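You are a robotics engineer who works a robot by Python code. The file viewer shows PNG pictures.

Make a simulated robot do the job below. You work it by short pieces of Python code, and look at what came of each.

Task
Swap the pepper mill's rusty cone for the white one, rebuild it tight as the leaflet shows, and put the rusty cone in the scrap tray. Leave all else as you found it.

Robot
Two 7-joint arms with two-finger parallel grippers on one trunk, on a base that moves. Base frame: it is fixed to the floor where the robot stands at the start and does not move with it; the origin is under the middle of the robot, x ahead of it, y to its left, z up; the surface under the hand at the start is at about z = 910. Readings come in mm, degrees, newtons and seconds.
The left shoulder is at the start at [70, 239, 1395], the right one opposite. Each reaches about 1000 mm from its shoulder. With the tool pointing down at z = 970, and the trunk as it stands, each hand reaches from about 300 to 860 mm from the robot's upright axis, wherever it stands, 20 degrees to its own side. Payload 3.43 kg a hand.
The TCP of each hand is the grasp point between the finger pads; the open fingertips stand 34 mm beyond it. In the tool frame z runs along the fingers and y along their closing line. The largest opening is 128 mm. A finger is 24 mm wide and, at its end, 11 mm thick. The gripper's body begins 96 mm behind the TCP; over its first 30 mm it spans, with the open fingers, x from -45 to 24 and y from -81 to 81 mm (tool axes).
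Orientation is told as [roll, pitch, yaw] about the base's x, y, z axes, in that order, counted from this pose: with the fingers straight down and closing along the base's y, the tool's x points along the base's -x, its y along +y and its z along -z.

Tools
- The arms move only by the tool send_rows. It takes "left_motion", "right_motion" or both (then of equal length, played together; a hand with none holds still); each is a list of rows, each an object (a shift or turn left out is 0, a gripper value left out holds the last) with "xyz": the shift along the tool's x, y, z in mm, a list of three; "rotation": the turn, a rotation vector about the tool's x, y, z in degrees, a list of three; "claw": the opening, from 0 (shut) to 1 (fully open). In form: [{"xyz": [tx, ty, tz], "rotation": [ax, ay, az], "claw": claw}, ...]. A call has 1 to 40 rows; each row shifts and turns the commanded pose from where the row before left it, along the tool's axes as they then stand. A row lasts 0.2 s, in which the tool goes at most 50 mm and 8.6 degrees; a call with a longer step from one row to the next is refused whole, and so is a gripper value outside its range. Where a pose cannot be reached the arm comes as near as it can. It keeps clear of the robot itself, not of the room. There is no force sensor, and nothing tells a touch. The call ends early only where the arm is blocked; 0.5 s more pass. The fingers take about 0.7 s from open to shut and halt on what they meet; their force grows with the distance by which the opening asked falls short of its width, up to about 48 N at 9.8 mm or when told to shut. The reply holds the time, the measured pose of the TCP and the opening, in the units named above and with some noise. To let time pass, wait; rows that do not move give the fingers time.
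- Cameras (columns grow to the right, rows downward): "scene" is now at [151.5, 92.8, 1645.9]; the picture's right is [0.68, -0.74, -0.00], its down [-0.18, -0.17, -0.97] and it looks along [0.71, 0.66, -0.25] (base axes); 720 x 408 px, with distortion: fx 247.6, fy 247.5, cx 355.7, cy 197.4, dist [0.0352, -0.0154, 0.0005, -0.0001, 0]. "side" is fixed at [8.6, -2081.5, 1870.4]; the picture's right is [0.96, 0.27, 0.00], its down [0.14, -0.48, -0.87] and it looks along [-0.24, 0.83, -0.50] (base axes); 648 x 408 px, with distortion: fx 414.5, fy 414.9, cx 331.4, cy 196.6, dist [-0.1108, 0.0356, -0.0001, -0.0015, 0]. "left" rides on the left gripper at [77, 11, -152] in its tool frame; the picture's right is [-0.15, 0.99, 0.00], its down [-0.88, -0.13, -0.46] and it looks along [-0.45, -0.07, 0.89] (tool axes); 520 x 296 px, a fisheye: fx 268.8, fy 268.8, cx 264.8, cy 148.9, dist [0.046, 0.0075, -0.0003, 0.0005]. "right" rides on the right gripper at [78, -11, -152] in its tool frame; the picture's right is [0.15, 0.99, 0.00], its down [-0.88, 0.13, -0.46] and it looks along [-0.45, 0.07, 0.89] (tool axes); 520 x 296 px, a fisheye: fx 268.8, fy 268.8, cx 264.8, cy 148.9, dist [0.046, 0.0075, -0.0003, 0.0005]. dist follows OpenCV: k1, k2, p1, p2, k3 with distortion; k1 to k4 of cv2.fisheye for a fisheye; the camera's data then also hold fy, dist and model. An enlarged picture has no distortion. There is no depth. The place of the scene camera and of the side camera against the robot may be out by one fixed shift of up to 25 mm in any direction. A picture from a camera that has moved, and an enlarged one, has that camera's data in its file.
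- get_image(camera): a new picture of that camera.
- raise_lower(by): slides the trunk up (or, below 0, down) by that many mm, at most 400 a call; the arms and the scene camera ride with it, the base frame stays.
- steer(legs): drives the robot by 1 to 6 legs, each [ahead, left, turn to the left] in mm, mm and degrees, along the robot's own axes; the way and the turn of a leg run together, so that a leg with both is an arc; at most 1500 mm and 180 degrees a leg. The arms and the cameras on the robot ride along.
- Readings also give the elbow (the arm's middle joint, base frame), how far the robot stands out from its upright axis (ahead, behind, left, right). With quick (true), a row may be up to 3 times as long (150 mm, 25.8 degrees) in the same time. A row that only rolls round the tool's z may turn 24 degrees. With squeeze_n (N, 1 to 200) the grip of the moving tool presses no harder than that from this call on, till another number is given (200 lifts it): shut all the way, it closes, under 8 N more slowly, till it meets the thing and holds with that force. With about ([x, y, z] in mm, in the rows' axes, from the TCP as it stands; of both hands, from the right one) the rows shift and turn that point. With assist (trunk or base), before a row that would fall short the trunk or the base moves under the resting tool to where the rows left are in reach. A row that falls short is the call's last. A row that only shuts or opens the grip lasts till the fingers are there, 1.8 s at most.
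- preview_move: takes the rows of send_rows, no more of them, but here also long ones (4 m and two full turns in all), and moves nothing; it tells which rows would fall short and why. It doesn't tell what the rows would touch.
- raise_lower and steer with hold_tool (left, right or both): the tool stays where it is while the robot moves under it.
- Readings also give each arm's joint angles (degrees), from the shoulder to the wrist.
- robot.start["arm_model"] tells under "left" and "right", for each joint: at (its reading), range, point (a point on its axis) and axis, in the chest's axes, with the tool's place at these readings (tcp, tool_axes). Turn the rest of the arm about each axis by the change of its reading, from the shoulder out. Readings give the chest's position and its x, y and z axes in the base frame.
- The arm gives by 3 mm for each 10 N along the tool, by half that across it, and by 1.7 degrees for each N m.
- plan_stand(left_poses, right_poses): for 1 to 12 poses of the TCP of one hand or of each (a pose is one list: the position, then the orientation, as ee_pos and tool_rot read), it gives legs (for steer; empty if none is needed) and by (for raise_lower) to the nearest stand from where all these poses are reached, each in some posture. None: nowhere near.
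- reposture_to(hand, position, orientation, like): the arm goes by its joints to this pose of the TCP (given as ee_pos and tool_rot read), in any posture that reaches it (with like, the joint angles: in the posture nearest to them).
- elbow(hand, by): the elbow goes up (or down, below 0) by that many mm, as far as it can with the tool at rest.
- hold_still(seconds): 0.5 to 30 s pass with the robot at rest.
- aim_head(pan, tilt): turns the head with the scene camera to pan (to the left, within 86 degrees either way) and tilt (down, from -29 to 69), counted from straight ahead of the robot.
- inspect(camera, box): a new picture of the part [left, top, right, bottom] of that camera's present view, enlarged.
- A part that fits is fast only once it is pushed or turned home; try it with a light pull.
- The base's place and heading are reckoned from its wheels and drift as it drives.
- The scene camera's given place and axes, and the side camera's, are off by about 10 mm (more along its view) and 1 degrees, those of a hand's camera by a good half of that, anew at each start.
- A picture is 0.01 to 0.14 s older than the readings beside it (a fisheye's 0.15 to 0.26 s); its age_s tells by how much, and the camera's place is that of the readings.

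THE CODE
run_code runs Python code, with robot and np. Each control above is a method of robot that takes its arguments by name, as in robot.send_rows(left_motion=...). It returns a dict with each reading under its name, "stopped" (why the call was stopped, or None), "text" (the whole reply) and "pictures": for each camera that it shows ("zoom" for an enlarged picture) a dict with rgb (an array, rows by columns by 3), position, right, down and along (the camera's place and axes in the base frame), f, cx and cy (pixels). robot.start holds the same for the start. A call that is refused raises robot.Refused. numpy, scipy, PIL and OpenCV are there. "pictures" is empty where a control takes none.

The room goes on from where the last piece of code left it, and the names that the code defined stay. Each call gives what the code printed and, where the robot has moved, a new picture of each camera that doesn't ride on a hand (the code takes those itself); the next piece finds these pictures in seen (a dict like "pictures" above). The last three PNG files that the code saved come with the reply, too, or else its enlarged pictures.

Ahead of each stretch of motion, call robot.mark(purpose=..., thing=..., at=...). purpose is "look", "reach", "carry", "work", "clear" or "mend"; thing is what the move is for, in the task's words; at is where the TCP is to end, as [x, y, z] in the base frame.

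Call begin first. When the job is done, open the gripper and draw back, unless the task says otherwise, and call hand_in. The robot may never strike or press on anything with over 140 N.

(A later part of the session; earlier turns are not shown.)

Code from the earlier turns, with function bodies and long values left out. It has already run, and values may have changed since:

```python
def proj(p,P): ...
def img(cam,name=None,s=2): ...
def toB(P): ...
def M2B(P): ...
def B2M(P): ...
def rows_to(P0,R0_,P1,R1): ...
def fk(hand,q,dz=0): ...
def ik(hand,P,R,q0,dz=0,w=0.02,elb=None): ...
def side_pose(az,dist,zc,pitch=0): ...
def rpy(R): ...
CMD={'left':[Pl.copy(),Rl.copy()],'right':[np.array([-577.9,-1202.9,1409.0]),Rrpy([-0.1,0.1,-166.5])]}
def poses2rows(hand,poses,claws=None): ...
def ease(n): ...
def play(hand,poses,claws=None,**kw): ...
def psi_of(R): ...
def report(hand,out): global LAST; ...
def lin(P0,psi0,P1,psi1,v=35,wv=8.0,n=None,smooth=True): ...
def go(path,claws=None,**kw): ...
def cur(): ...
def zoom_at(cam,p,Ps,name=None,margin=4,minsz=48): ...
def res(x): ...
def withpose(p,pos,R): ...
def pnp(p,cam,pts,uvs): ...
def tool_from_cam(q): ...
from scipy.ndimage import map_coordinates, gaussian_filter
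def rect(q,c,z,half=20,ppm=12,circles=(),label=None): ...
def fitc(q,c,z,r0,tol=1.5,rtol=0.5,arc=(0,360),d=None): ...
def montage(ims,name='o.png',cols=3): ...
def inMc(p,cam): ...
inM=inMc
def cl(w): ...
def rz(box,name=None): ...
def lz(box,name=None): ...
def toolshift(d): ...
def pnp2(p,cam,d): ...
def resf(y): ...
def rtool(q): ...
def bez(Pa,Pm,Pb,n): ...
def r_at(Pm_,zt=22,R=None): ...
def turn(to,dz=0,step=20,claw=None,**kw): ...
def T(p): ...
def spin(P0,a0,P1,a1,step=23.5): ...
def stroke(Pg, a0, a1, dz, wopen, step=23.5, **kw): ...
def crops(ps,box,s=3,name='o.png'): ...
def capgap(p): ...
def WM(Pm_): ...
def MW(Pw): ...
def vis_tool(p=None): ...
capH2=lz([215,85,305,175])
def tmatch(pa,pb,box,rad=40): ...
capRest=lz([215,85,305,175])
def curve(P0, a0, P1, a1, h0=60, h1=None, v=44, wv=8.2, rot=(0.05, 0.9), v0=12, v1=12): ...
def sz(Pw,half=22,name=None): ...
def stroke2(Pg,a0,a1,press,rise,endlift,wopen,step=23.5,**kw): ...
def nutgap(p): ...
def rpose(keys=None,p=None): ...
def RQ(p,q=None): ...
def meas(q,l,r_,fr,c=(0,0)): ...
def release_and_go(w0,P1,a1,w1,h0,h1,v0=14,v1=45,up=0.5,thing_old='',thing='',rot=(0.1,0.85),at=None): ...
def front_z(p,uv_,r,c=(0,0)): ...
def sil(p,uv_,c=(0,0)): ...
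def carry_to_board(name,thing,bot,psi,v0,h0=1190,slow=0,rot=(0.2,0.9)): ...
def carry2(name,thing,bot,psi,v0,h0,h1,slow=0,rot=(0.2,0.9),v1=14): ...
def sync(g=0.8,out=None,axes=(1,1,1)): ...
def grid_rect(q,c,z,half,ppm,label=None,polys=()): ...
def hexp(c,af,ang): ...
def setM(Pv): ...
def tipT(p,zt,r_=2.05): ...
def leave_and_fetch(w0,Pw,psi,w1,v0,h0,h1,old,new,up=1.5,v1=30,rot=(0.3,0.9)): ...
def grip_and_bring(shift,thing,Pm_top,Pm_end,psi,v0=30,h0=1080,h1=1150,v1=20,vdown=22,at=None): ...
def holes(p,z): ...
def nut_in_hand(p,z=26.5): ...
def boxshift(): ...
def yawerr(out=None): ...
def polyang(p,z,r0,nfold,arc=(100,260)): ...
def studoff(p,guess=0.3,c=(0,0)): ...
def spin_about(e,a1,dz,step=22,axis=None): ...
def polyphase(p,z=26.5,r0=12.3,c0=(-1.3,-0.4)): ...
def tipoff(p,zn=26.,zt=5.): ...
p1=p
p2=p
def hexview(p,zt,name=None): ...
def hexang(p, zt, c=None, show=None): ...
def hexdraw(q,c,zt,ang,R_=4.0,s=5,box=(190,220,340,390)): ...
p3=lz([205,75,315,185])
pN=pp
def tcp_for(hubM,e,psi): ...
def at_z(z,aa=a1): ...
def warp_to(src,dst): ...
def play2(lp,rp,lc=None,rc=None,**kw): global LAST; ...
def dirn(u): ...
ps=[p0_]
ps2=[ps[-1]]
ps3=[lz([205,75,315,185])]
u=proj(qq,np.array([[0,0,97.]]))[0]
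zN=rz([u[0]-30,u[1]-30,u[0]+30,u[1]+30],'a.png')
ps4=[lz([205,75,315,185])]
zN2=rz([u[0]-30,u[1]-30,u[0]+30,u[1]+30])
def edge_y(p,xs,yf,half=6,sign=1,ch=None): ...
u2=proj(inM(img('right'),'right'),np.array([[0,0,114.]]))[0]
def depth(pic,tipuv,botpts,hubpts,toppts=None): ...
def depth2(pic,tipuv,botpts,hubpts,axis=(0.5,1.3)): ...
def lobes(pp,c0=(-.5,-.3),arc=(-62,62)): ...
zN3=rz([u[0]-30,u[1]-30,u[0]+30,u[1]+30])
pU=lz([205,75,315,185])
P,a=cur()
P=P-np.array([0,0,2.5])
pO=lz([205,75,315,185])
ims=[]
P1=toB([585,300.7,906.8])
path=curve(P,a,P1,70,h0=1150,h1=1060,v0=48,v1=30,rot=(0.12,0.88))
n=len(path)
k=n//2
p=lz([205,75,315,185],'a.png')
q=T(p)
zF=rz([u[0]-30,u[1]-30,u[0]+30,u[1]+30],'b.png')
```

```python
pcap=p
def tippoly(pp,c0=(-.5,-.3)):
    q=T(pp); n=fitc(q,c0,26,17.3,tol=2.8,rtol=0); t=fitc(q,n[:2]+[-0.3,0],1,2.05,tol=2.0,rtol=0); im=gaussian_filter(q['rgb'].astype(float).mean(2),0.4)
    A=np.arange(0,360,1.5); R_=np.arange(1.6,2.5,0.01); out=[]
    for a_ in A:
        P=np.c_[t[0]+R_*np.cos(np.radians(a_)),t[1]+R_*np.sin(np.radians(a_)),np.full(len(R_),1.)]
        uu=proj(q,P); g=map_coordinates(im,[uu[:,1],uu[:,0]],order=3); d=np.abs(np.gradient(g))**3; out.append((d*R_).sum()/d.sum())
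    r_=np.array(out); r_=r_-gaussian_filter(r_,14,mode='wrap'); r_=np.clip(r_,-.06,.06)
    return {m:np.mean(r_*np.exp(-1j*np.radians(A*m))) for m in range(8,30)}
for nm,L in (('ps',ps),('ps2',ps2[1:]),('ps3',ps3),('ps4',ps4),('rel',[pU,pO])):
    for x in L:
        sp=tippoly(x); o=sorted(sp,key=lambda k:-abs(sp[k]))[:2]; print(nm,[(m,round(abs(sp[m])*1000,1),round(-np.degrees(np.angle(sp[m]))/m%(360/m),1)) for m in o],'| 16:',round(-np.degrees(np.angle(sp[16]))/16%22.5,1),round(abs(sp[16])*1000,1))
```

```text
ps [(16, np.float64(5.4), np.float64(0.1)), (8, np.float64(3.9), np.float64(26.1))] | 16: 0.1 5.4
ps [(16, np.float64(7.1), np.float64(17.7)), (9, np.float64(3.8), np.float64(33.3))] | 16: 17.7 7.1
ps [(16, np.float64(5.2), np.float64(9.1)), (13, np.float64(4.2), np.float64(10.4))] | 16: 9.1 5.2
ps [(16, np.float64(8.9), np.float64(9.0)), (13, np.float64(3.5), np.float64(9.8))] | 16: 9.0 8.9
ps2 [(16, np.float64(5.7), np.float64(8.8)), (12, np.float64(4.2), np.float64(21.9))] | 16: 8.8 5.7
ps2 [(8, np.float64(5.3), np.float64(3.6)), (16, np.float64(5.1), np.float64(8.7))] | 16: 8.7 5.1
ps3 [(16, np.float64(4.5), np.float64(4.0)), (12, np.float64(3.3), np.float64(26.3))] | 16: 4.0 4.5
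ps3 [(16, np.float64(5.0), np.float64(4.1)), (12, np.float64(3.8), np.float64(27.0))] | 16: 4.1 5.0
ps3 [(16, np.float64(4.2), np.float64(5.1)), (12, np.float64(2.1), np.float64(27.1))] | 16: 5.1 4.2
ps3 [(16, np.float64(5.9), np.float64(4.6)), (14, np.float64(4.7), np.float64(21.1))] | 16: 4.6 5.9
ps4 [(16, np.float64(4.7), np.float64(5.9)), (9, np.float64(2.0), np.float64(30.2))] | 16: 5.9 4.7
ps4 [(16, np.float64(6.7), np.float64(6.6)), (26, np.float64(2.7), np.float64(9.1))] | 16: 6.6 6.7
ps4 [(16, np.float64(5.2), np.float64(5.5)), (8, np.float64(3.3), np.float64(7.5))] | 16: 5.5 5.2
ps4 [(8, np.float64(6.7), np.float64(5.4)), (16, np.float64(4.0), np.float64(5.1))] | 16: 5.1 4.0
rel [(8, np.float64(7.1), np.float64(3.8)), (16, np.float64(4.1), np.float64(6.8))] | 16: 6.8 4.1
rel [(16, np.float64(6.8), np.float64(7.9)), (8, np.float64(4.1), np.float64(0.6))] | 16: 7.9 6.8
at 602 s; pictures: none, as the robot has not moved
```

```python
print(fitc(T(capRest),(0,0),26,12.5,tol=4,rtol=0.5),fitc(T(capH2),(0,0),26,12.5,tol=4,rtol=0.5))
sync(0.6,axes=(1,1,1))
r=grip_and_bring([0.8,0.1,1.8],"brass cap",[0.0,0.8,163],None,70,v0=30,h0=1100,h1=1160,v1=22,at=[0,0.8,151])
p=lz([205,75,315,185],'a.png'); q=T(p); zt=B2M(LAST['left_ee_pos'])[2]
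print('cap',fitc(q,(0,0),26,12.5,tol=3,rtol=0.5),'nut',fitc(q,(0,0),zt-96.3,17.3,tol=3,rtol=0,arc=(-100,100)),'hub',fitc(q,(0,0),zt-110.5,10.3,tol=3,rtol=0,arc=(-50,50)))
u3=proj(inM(img('right'),'right'),np.array([[0,0,120.]]))[0]; capBox=[u3[0]-30,u3[1]-30,u3[0]+30,u3[1]+30]
zc_=rz(capBox,'b.png'); print(vis_tool()[0])
```

```text
[-0.27 -0.16 12.66] [-0.11 -0.34 12.41]
t=602.6 W=[583.82 299.62 906.9 ] M=[-290.   -200.63  -26.49] err=[-0.52 -0.17  0.82] rerr=[ 0.3  0.1 -0.1] w=23.8 q=[  87.   42. -124.   96.   82.  -54.  127.]
["left joints allow a turn about the tool's z of: [300.0, -40.0]"]
[(-290, -200, -1), (-289, -199, 22), (-282, -195, 49), (-268, -185, 78), (-247, -170, 104), (-221, -152, 127), (-192, -132, 147), (-161, -111, 164), (-130, -89, 177), (-99, -67, 187), (-69, -47, 194), (-42, -28, 197), (-18, -12, 197), (-1, 0, 189), (0, 1, 172), (0, 1, 163)]
t=607.1 W=[ 589.62  -54.47 1095.9 ] M=[  0.47   1.95 162.51] err=[ 0.69 -1.03 -0.49] rerr=[ 0.2  0.1 -0.1] w=23.8 q=[  99.    6. -112.   89.   99.  -70.  150.]
["left joints allow a turn about the tool's z of: [320.0, -20.0]"]
cap [-0.75 -0.19 12.84] nut [-0.8   0.54 17.3 ] hub [-0.83  0.12 10.3 ]
[  1.07   1.15 163.6 ]
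at 607 s; pictures: scene, side, a.png, b.png
```

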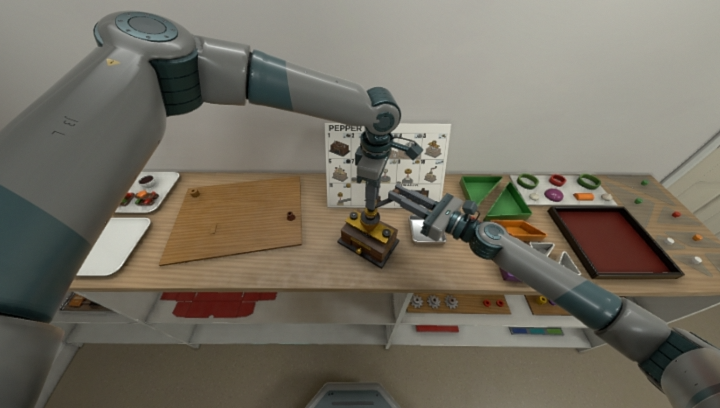

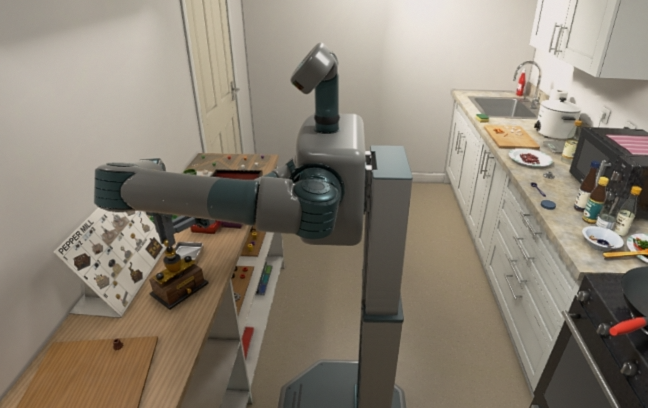

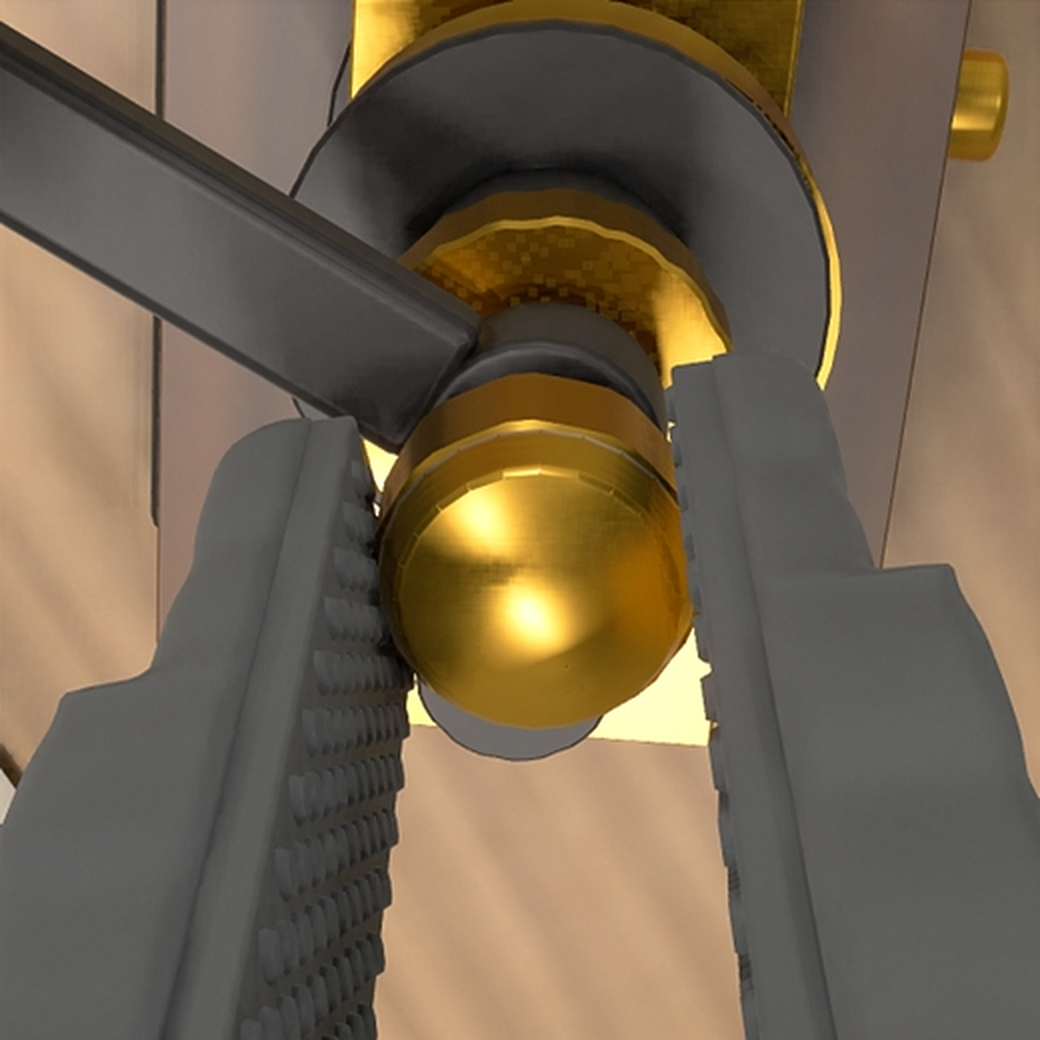

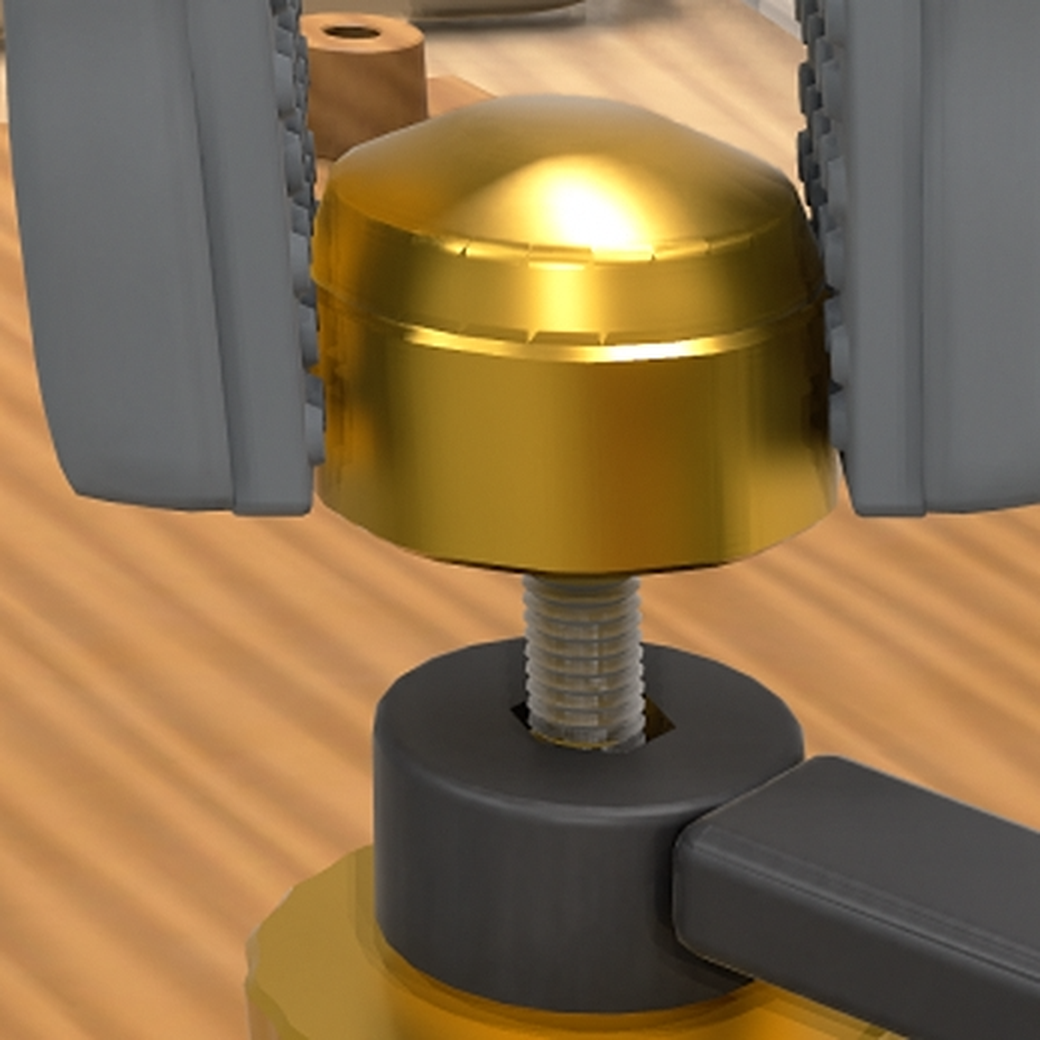

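```python
P,a=cur(); zc=B2M(P)[2]
P1=toolshift([-0.3,0.15,2]); P3=toolshift([-0.3,0.15,zc-149.0])
robot.mark(purpose="carry",thing="brass cap",at=list(map(float,P3)))
go([(P1,a)]+lin(P1,a,P3,85,n=4,smooth=False))
p=lz([205,75,315,185],'a.png'); q=T(p)
zc1=rz(capBox,'b.png'); print(vis_tool()[0],B2M(cur()[0]))
def capgap(pic,box_cap=None):
    return tmatch(zc_,pic,(300,385,420,470),25)
```

```text
t=608.7 W=[ 588.36  -53.75 1088.2 ] M=[  0.58   0.5  154.81] err=[-0.54 -0.65  5.81] rerr=[0.  0.  0.3] w=23.8 q=[  98.    5. -112.   88.   99.  -69.  164.]
["left joints allow a turn about the tool's z of: [330.0, -10.0]"]
[ -0.34   2.44 153.11] [ -0.25   0.58 149.  ]
at 609 s; pictures: scene, side, a.png, b.png
```

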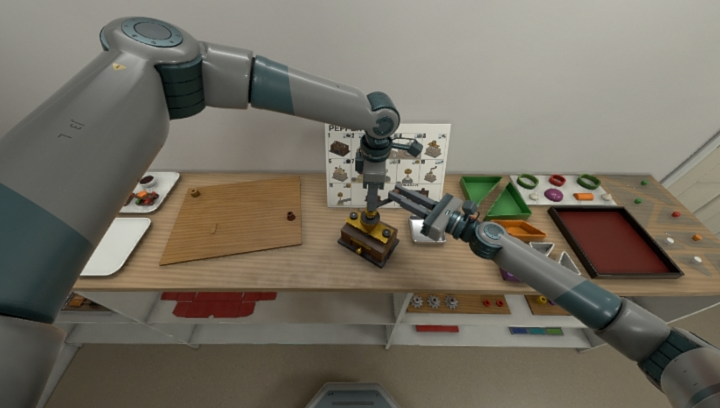

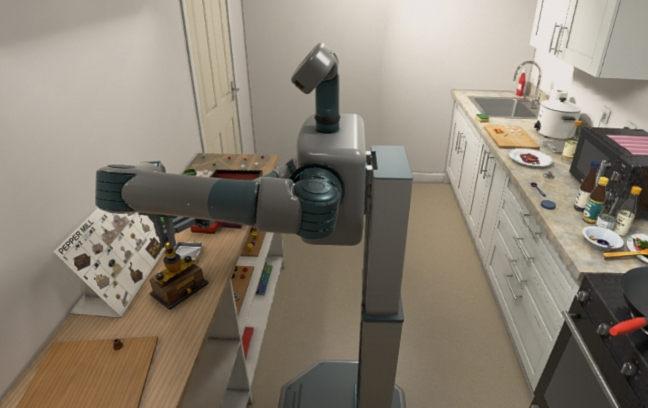

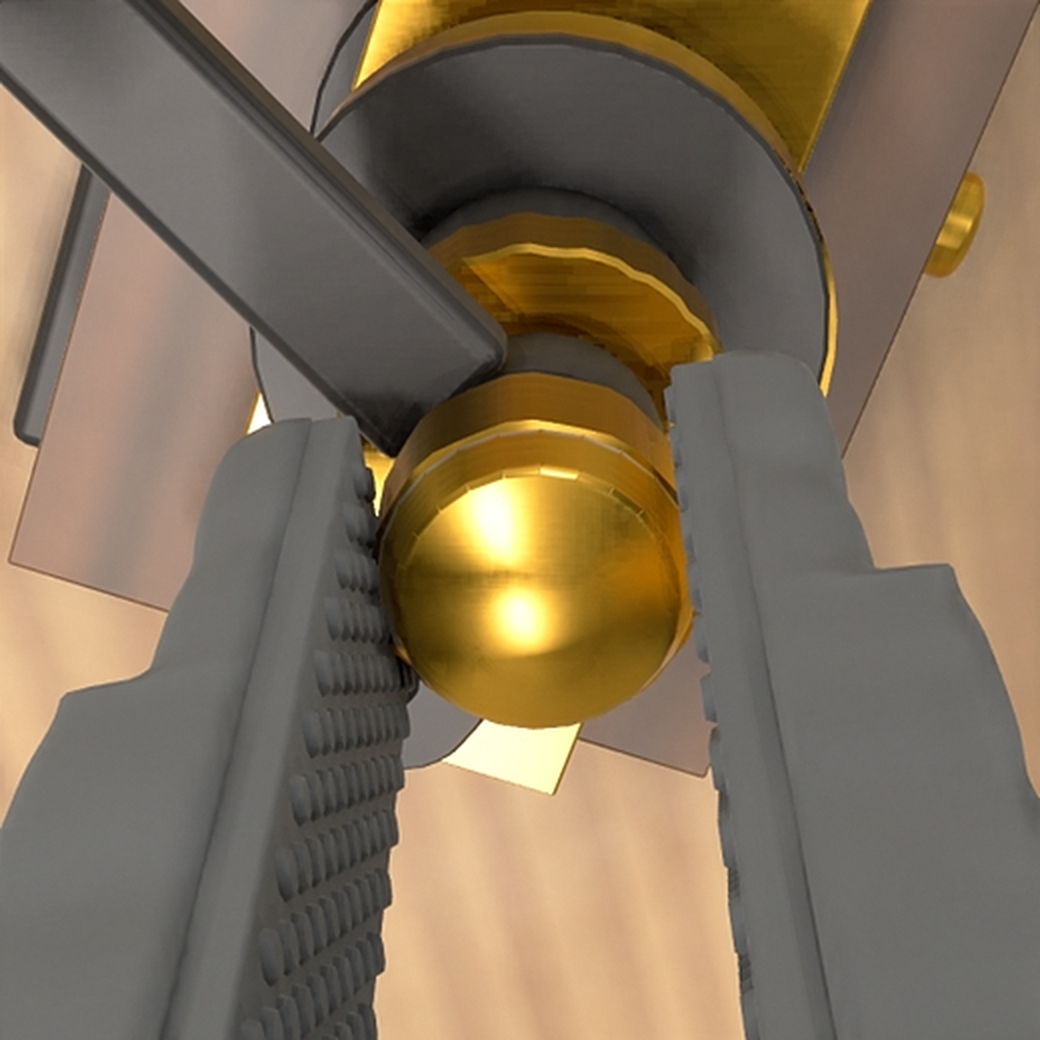

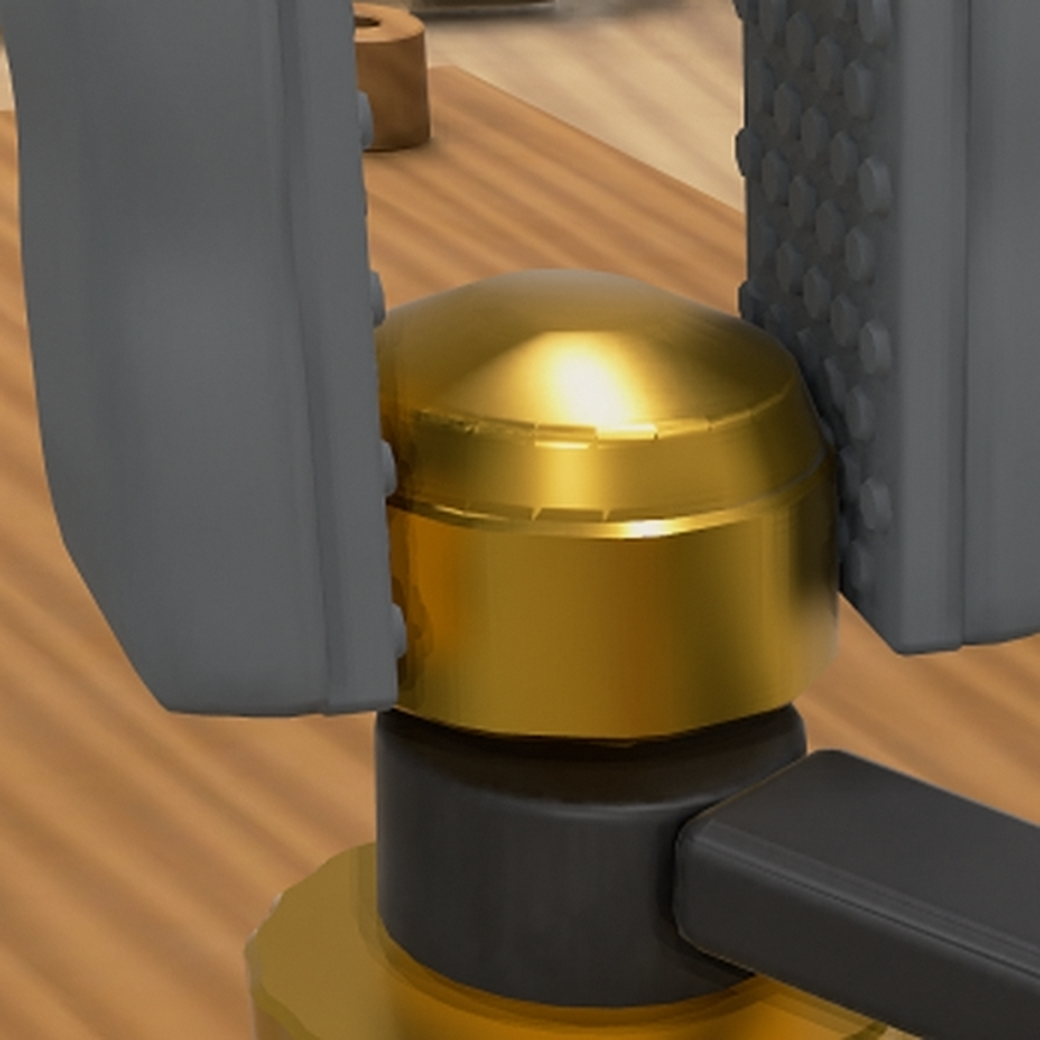

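```python
P,a=cur(); robot.mark(purpose="work",thing="brass cap",at=list(map(float,M2B([0,0.8,149]))))
P0=P+np.array([0,0,2.2]); CMDsave=CMD['left'][0].copy()
CMD['left'][0]=P0; path=spin_about((-0.3,0),-242,-0.3,step=23.4); CMD['left'][0]=CMDsave
go([(P0,a)]+path)
p=lz([205,75,315,185],'a.png'); zc2=rz(capBox,'b.png'); print(vis_tool()[0],B2M(cur()[0]),fitc(T(p),(0,0),26,12.6,tol=3,rtol=0.3))
```

```text
t=612.3 W=[ 589.89  -53.82 1085.7 ] M=[ -0.22   1.8  152.31] err=[ 0.83 -0.75  1.41] rerr=[0.  0.  0.1] w=23.4 q=[  92.    8. -104.   89.   92.  -76. -161.]
["left joints allow a turn about the tool's z of: [10.0, -350.0]"]
[ -0.85   1.56 153.02] [ -0.38   0.7  150.9 ] [-1.26 -0.11 12.45]
at 612 s; pictures: scene, side, a.png, b.png
```

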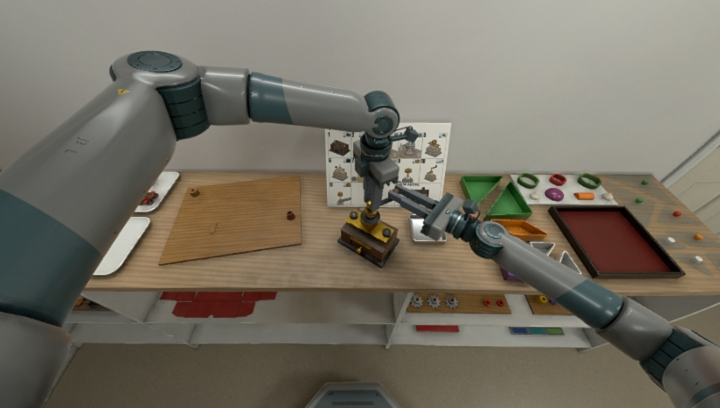

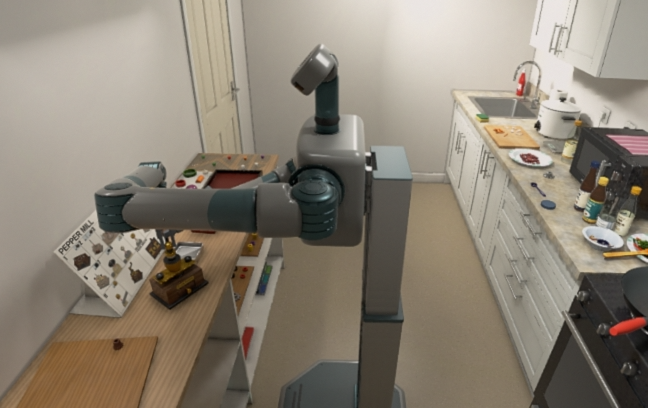

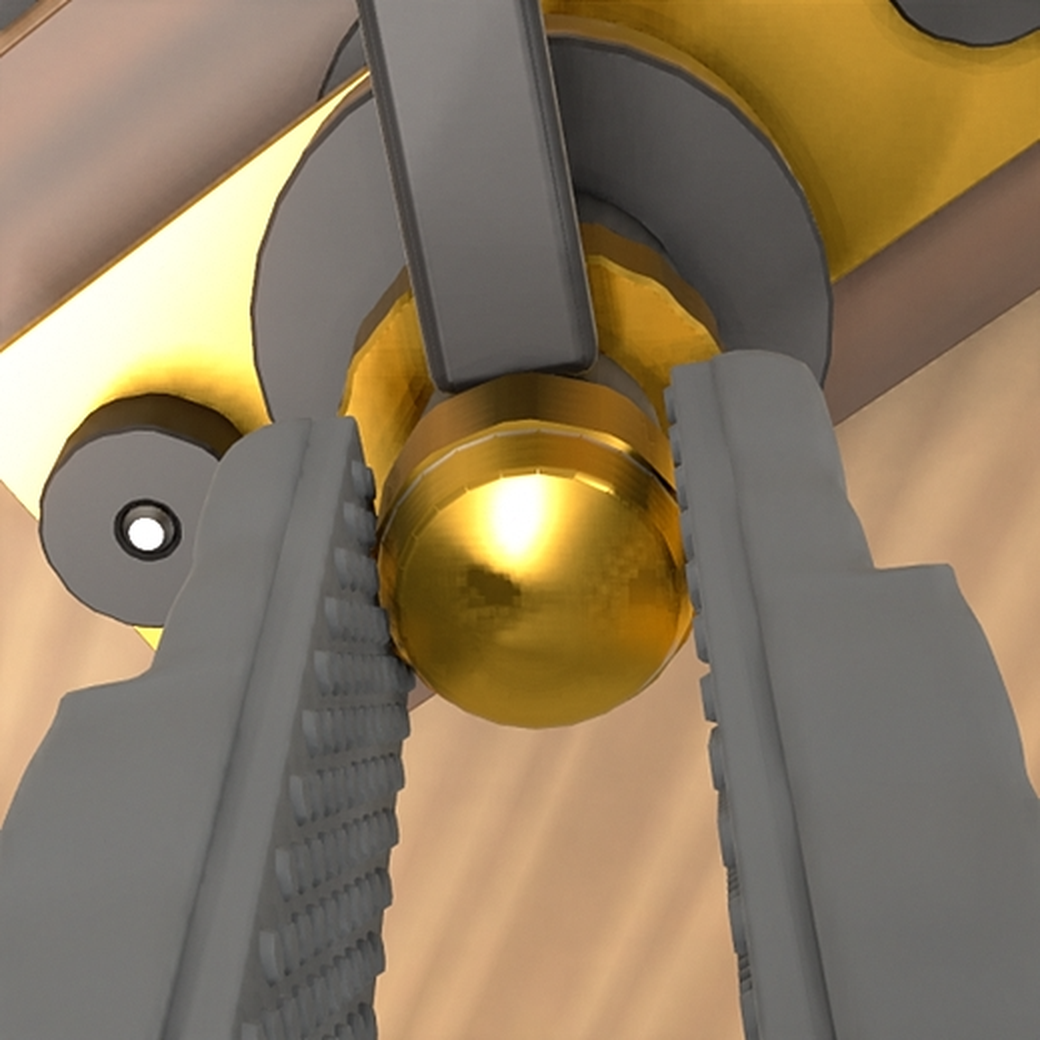

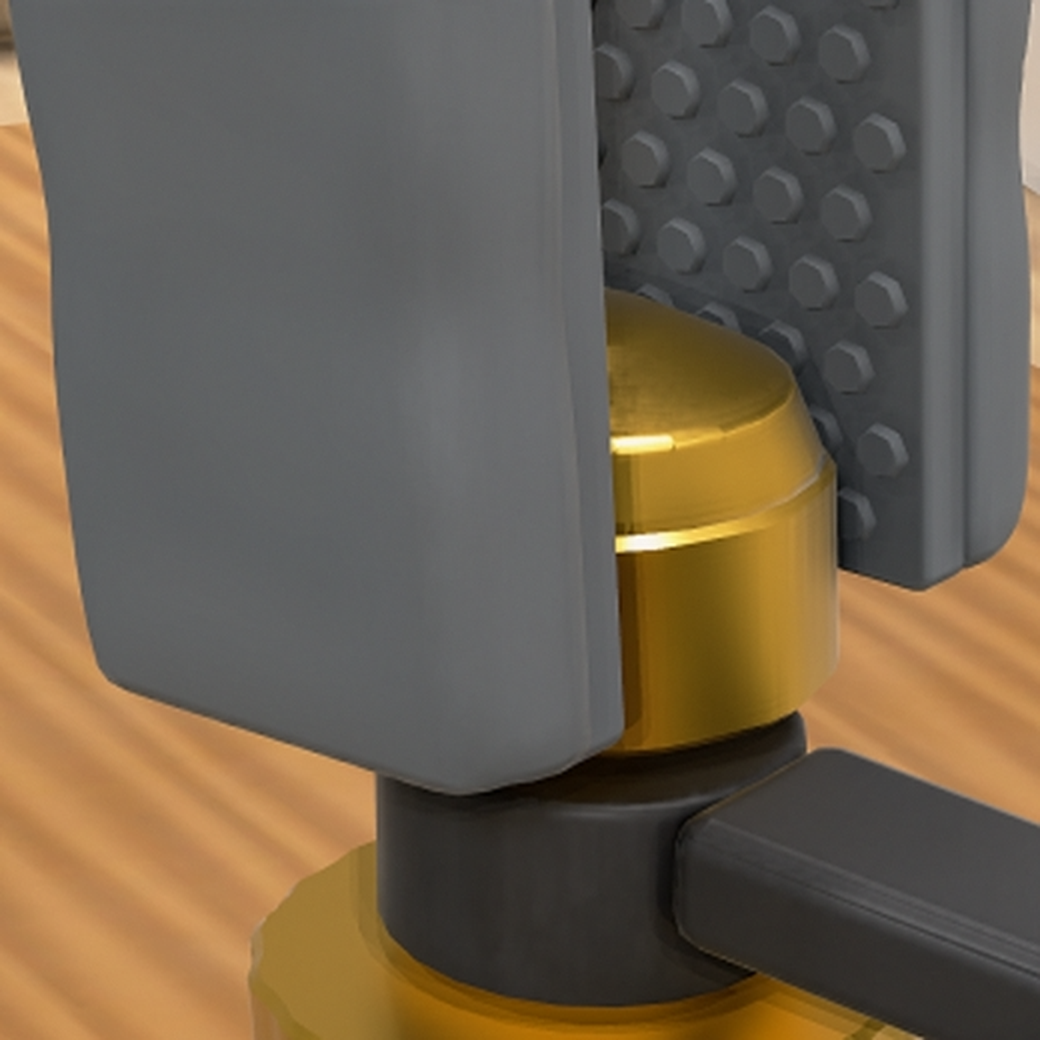

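```python
zs_=[zc2]
for zg in (151.5,150.6):
    stroke(M2B([-0.4,0.8,zg]),85,-242,-0.8,33,step=23.4); print(round(yawerr(),2),vis_tool()[0]); zs_.append(rz(capBox))
crops(zs_,(200,130,480,520),2,'b.png')
```

```text
t=620.0 W=[ 589.61  -52.82 1085.2 ] M=[ -0.89   1.02 151.81] err=[0.46 0.28 1.11] rerr=[-0.1 -0.1  0.2] w=24.6 q=[  92.    8. -104.   88.   92.  -77. -162.]
["left joints allow a turn about the tool's z of: [10.0, -350.0]"]
0.2 [ -2.82   0.59 150.11]
t=627.6 W=[ 588.94  -53.48 1083.5 ] M=[  0.03   0.83 150.11] err=[-0.22 -0.38  0.31] rerr=[-0.  -0.3 -0.2] w=24.7 q=[  92.    7. -104.   88.   93.  -77. -161.]
["left joints allow a turn about the tool's z of: [10.0, -330.0]"]
-0.2 [ -2.84   1.41 149.3 ]
at 628 s; pictures: scene, side, b.png
```

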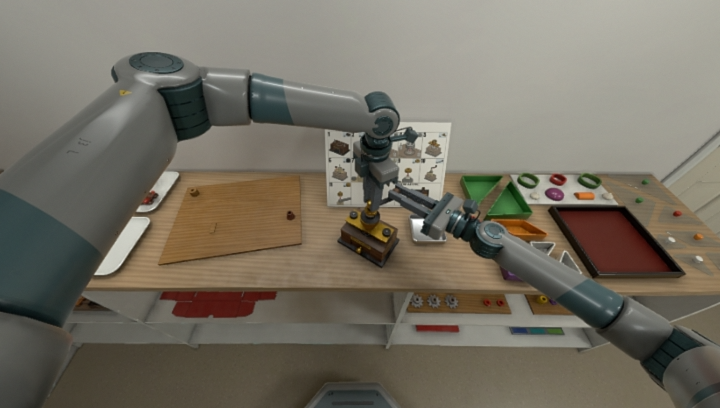

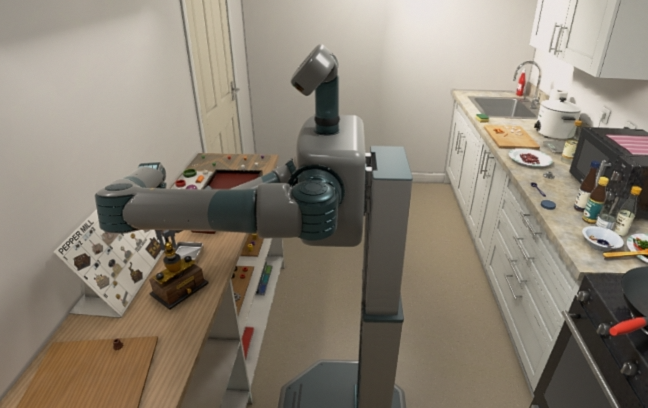

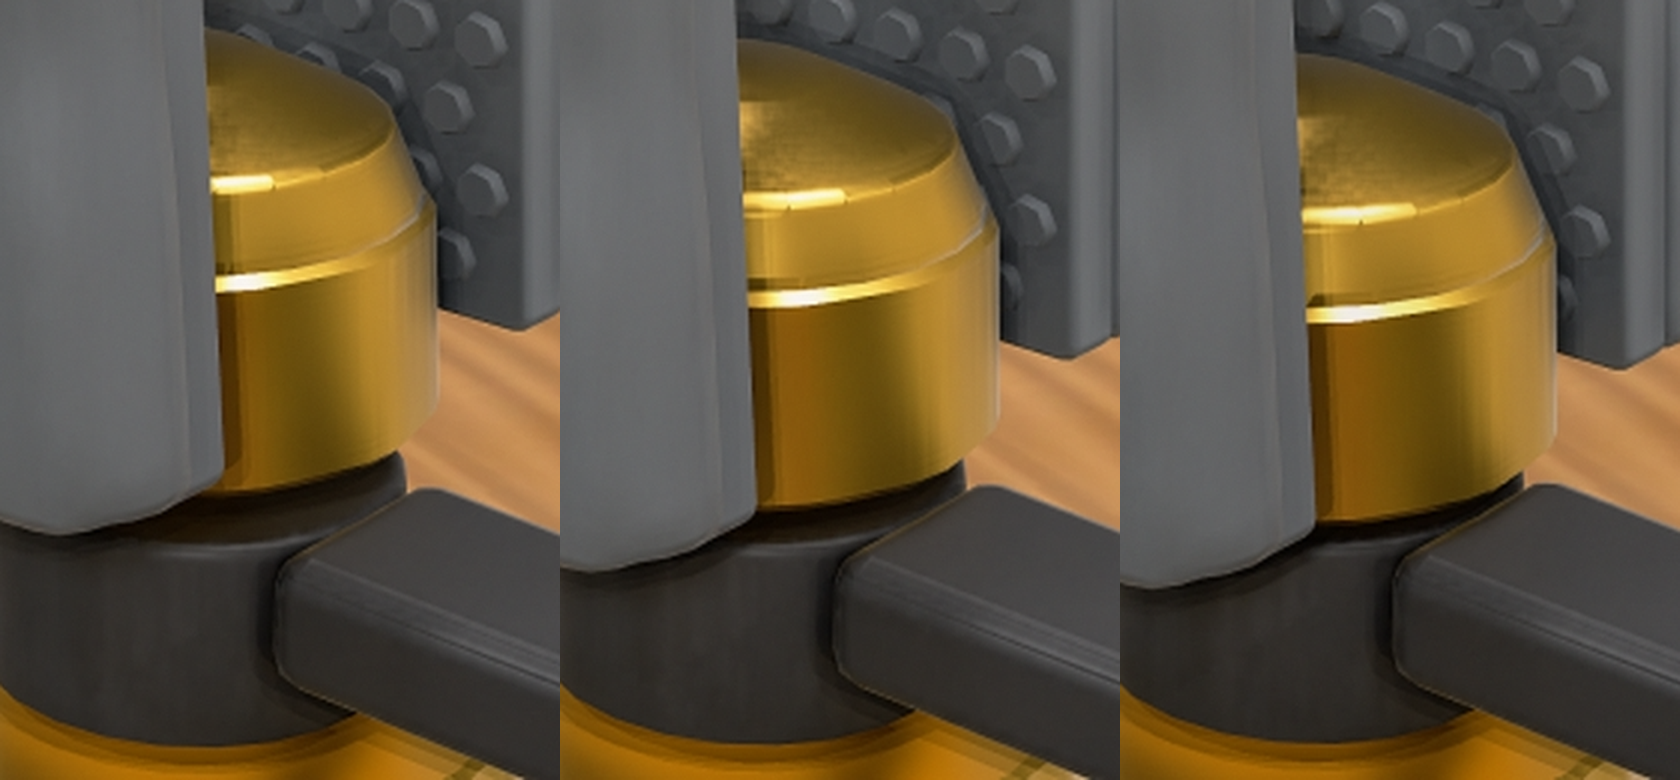

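```python
stroke(M2B([-0.4,0.8,149.9]),85,-242,-0.8,33,step=23.4); print(round(yawerr(),2),vis_tool()[0]); zs_.append(rz(capBox))
if yawerr()>-0.5:
    stroke2(M2B([-0.4,0.8,149.2]),-20,-115,4.0,0,None,33,step=23.8); print(round(yawerr(),2),vis_tool()[0]); zs_.append(rz(capBox))
pk0=lz([205,75,315,185],'a.png')
crops(zs_[-2:],(110,100,480,520),2,'b.png')
```

```text
t=635.3 W=[ 590.44  -52.82 1080.9 ] M=[ -1.36   1.7  147.51] err=[ 1.28  0.29 -1.59] rerr=[ 0.1 -0.  -0.8] w=23.6 q=[  92.    8. -104.   88.   92.  -76. -161.]
["left joints allow a turn about the tool's z of: [10.0, -330.0]"]
-0.8 [ -2.67   0.34 147.56]
at 635 s; pictures: scene, side, a.png, b.png
```

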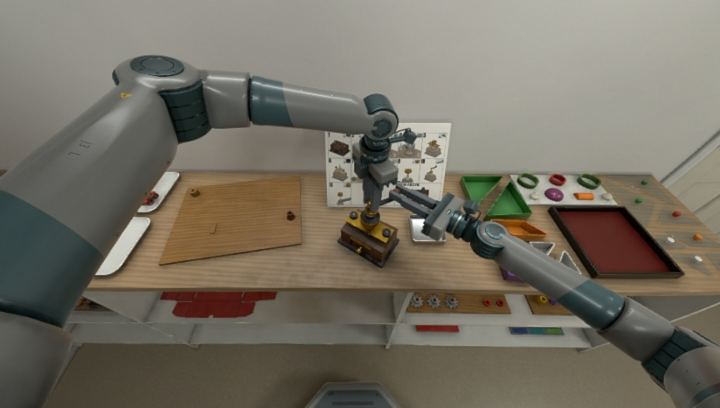

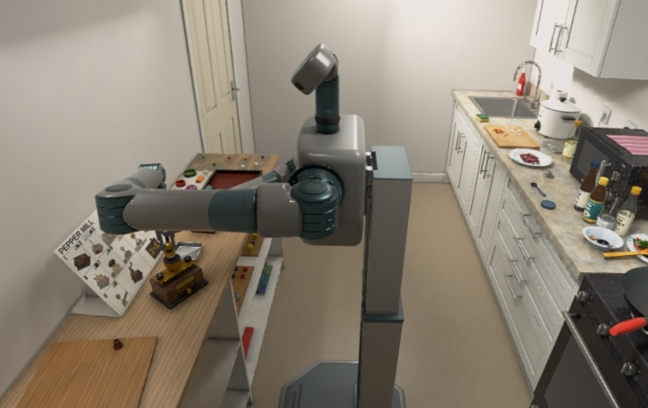

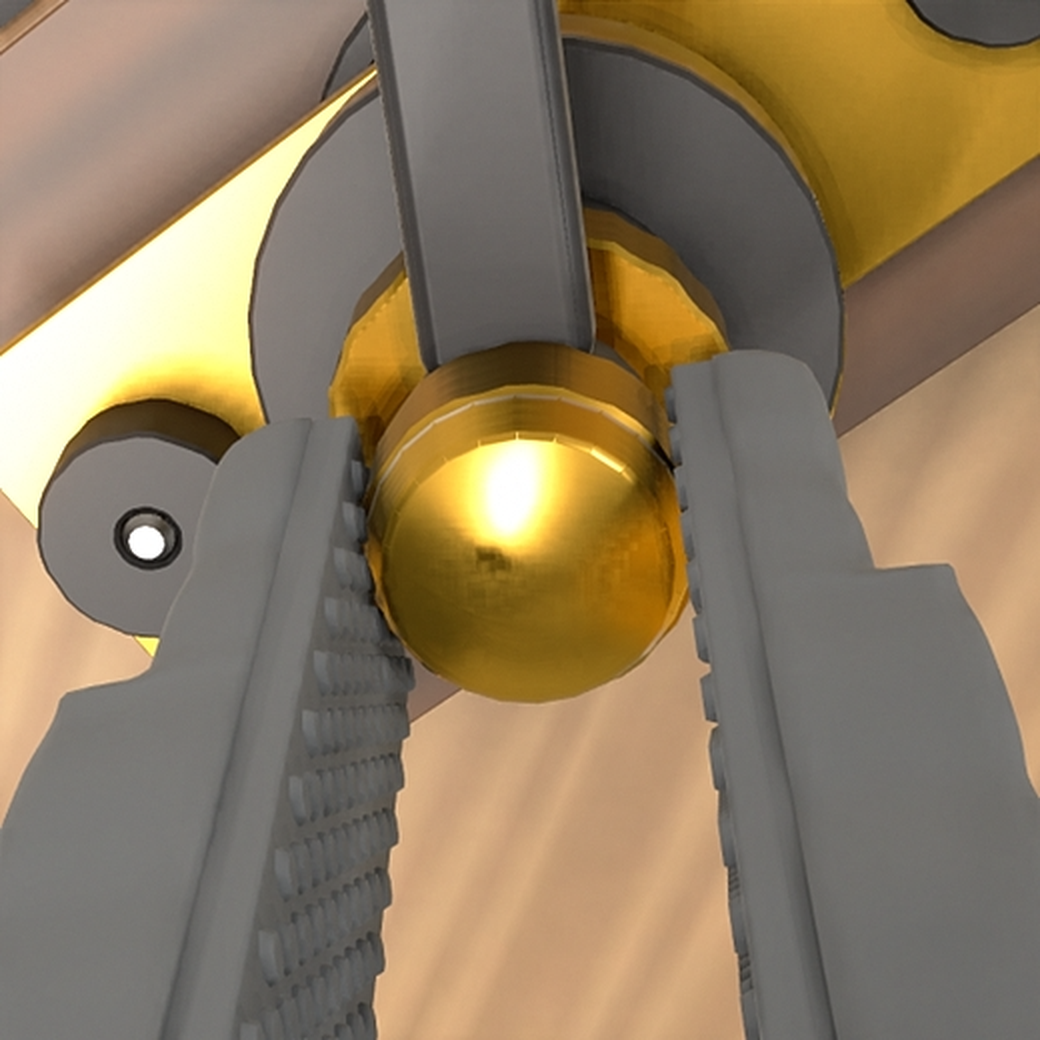

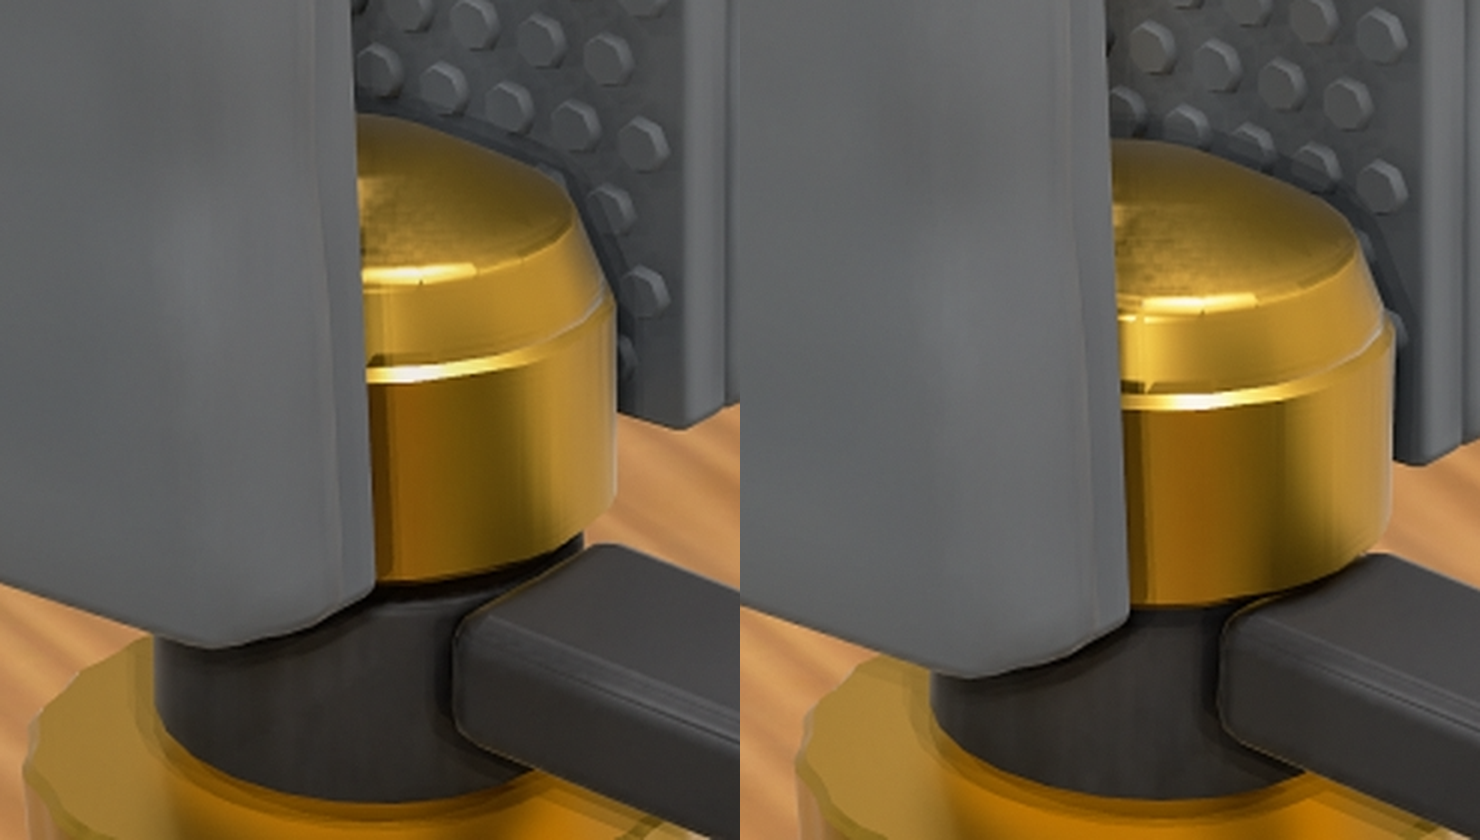

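```python
zG=rz([u[0]-30,u[1]-30,u[0]+30,u[1]+30]); crops([zF,zG],(90,200,480,520),2,'b.png')
montage([rect(T(x),(0,0),z_,26,15) for x,z_ in ((p,152.7-96.3),(pk0,147.6-96.3))],'a.png',2)
print(B2M(LAST['right_ee_pos']))
```

```text
[ 60.32  72.36 129.71]
at 635 s; pictures: b.png, a.png
```

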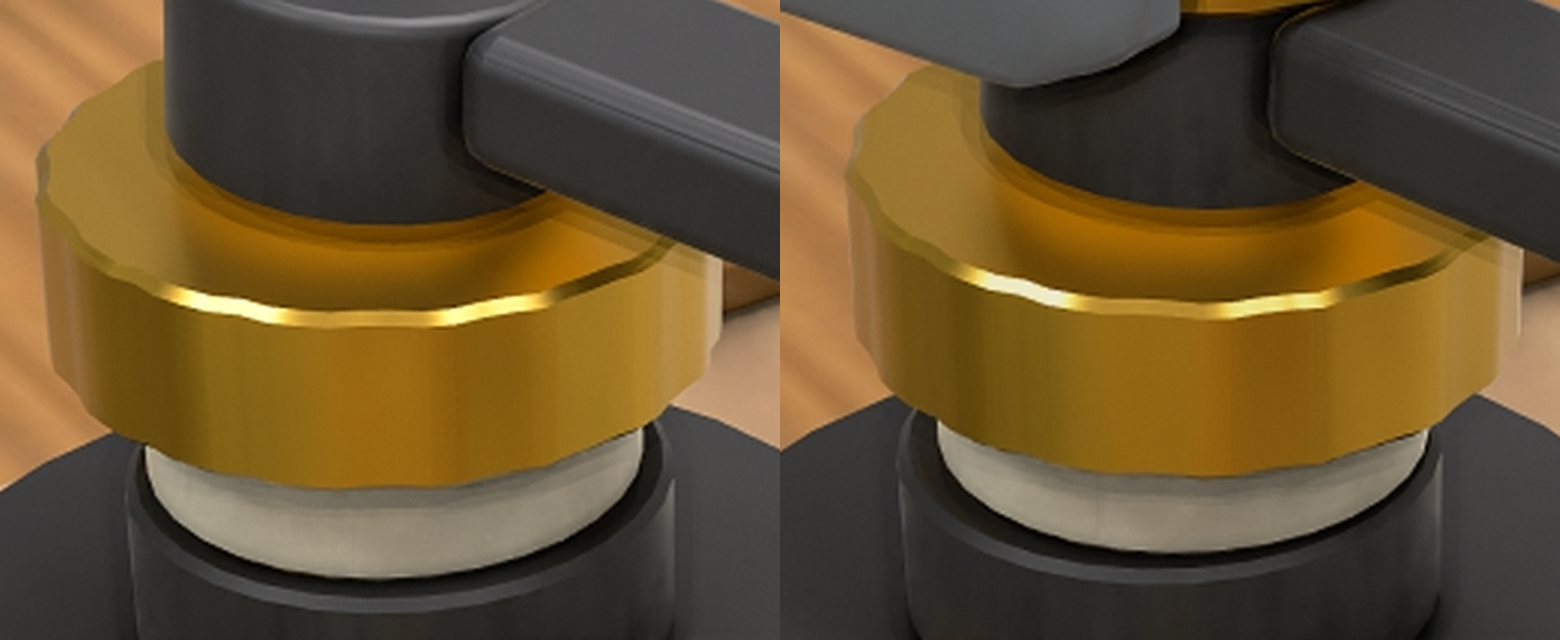

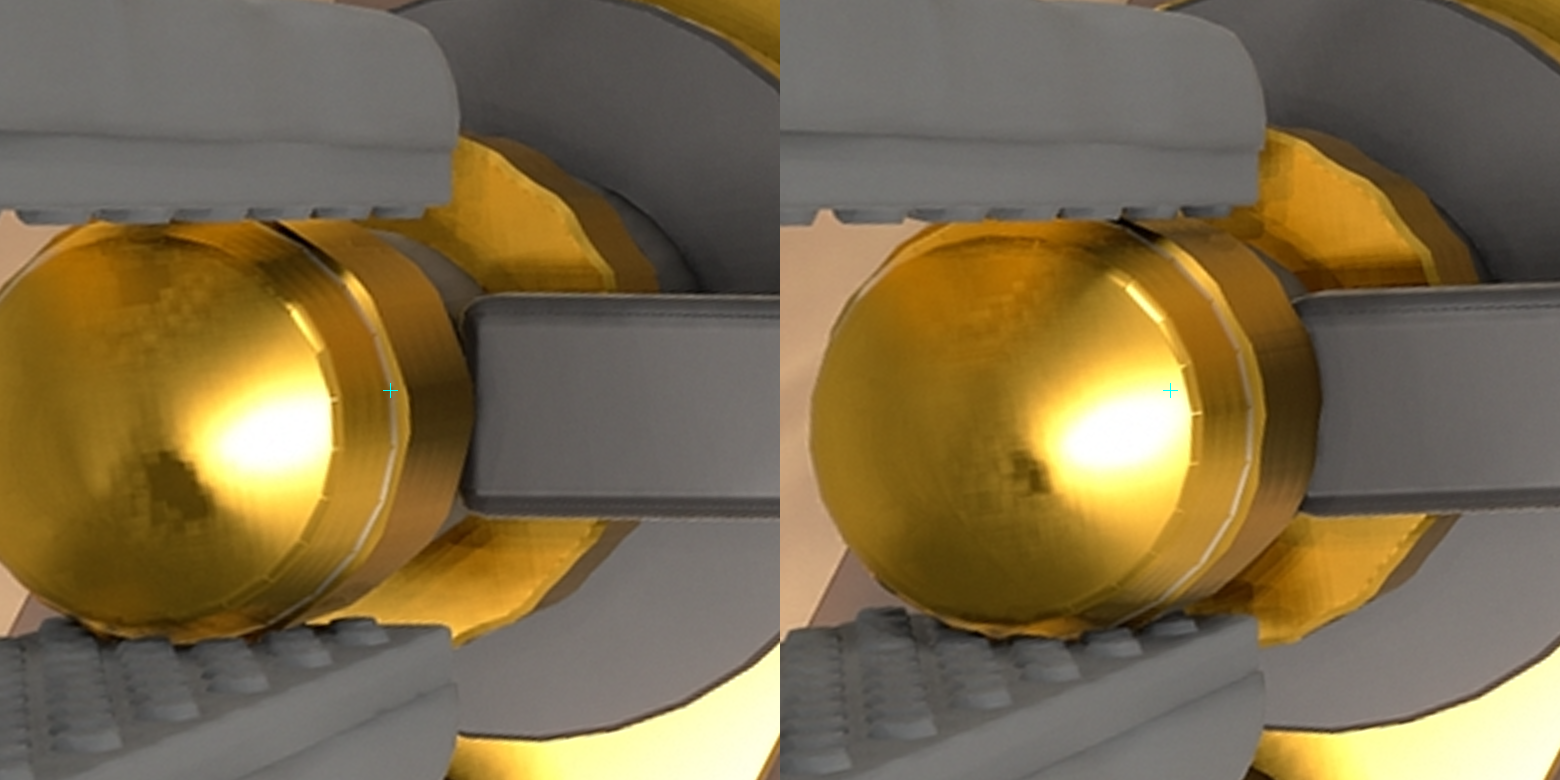

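```python
def nutphase(pic):
    qq=inM(pic,'right'); h=fitc(qq,(0.5,1.3),96.3,17.5,tol=5,rtol=0,arc=(-70,60)); im=gaussian_filter(qq['rgb'].astype(float),(0.6,0.6,0))
    A=np.arange(-55,55,1.0); Zs=np.arange(-1.6,1.6,0.03); out=[]
    for a_ in A:
        P=np.c_[np.full(len(Zs),h[0]+17.7*np.cos(np.radians(a_))),np.full(len(Zs),h[1]+17.7*np.sin(np.radians(a_))),86.5+Zs]
        uu=proj(qq,P); g=np.stack([map_coordinates(im[...,k],[uu[:,1],uu[:,0]],order=1,mode='nearest') for k in range(3)],-1)@np.array([1,0,-1.]); out.append(Zs[np.argmax(np.gradient(gaussian_filter(g,3)))])
    r_=np.array(out); r_=r_-np.poly1d(np.polyfit(A,r_,3))(A); s=np.mean(-r_*np.exp(-1j*np.radians(A*18))); return round(-np.degrees(np.angle(s))/18%20,1),round(abs(s),3)
nb=[u[0]-30,u[1]-30,u[0]+30,u[1]+30]
print([nutphase(x) for x in (zN,zN2,zN3,zF,zG)])
stroke2(M2B([-0.2,1.0,149.3]),-107,-119,3.5,0,None,33,step=12)
zz_=[rz(nb)]; print('lag',round(yawerr(),2),nutphase(zz_[-1]),B2M(LAST['right_ee_pos']))
if yawerr()>-1.0:
    turn(-129,0,step=10); zz_.append(rz(nb)); print('lag',round(yawerr(),2),nutphase(zz_[-1]),B2M(LAST['right_ee_pos']))
crops([zG]+zz_,(100,60,400,500),2,'b.png')
```

```text
[(np.float64(2.7), np.float64(0.023)), (np.float64(5.0), np.float64(0.068)), (np.float64(3.2), np.float64(0.073)), (np.float64(18.2), np.float64(0.105)), (np.float64(10.0), np.float64(0.044))]
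t=638.9 W=[ 589.33  -53.58 1080.7 ] M=[ -0.1    1.21 147.31] err=[ 0.12 -0.19  1.51] rerr=[ 0.   0.1 -1.3] w=24.8 q=[  93.    7. -105.   88.   93.  -75.  -37.]
["left joints allow a turn about the tool's z of: [130.0, -210.0]"]
lag -1.3 (np.float64(10.2), np.float64(0.054)) [ 60.07  71.31 128.51]
at 639 s; pictures: scene, side, b.png
```

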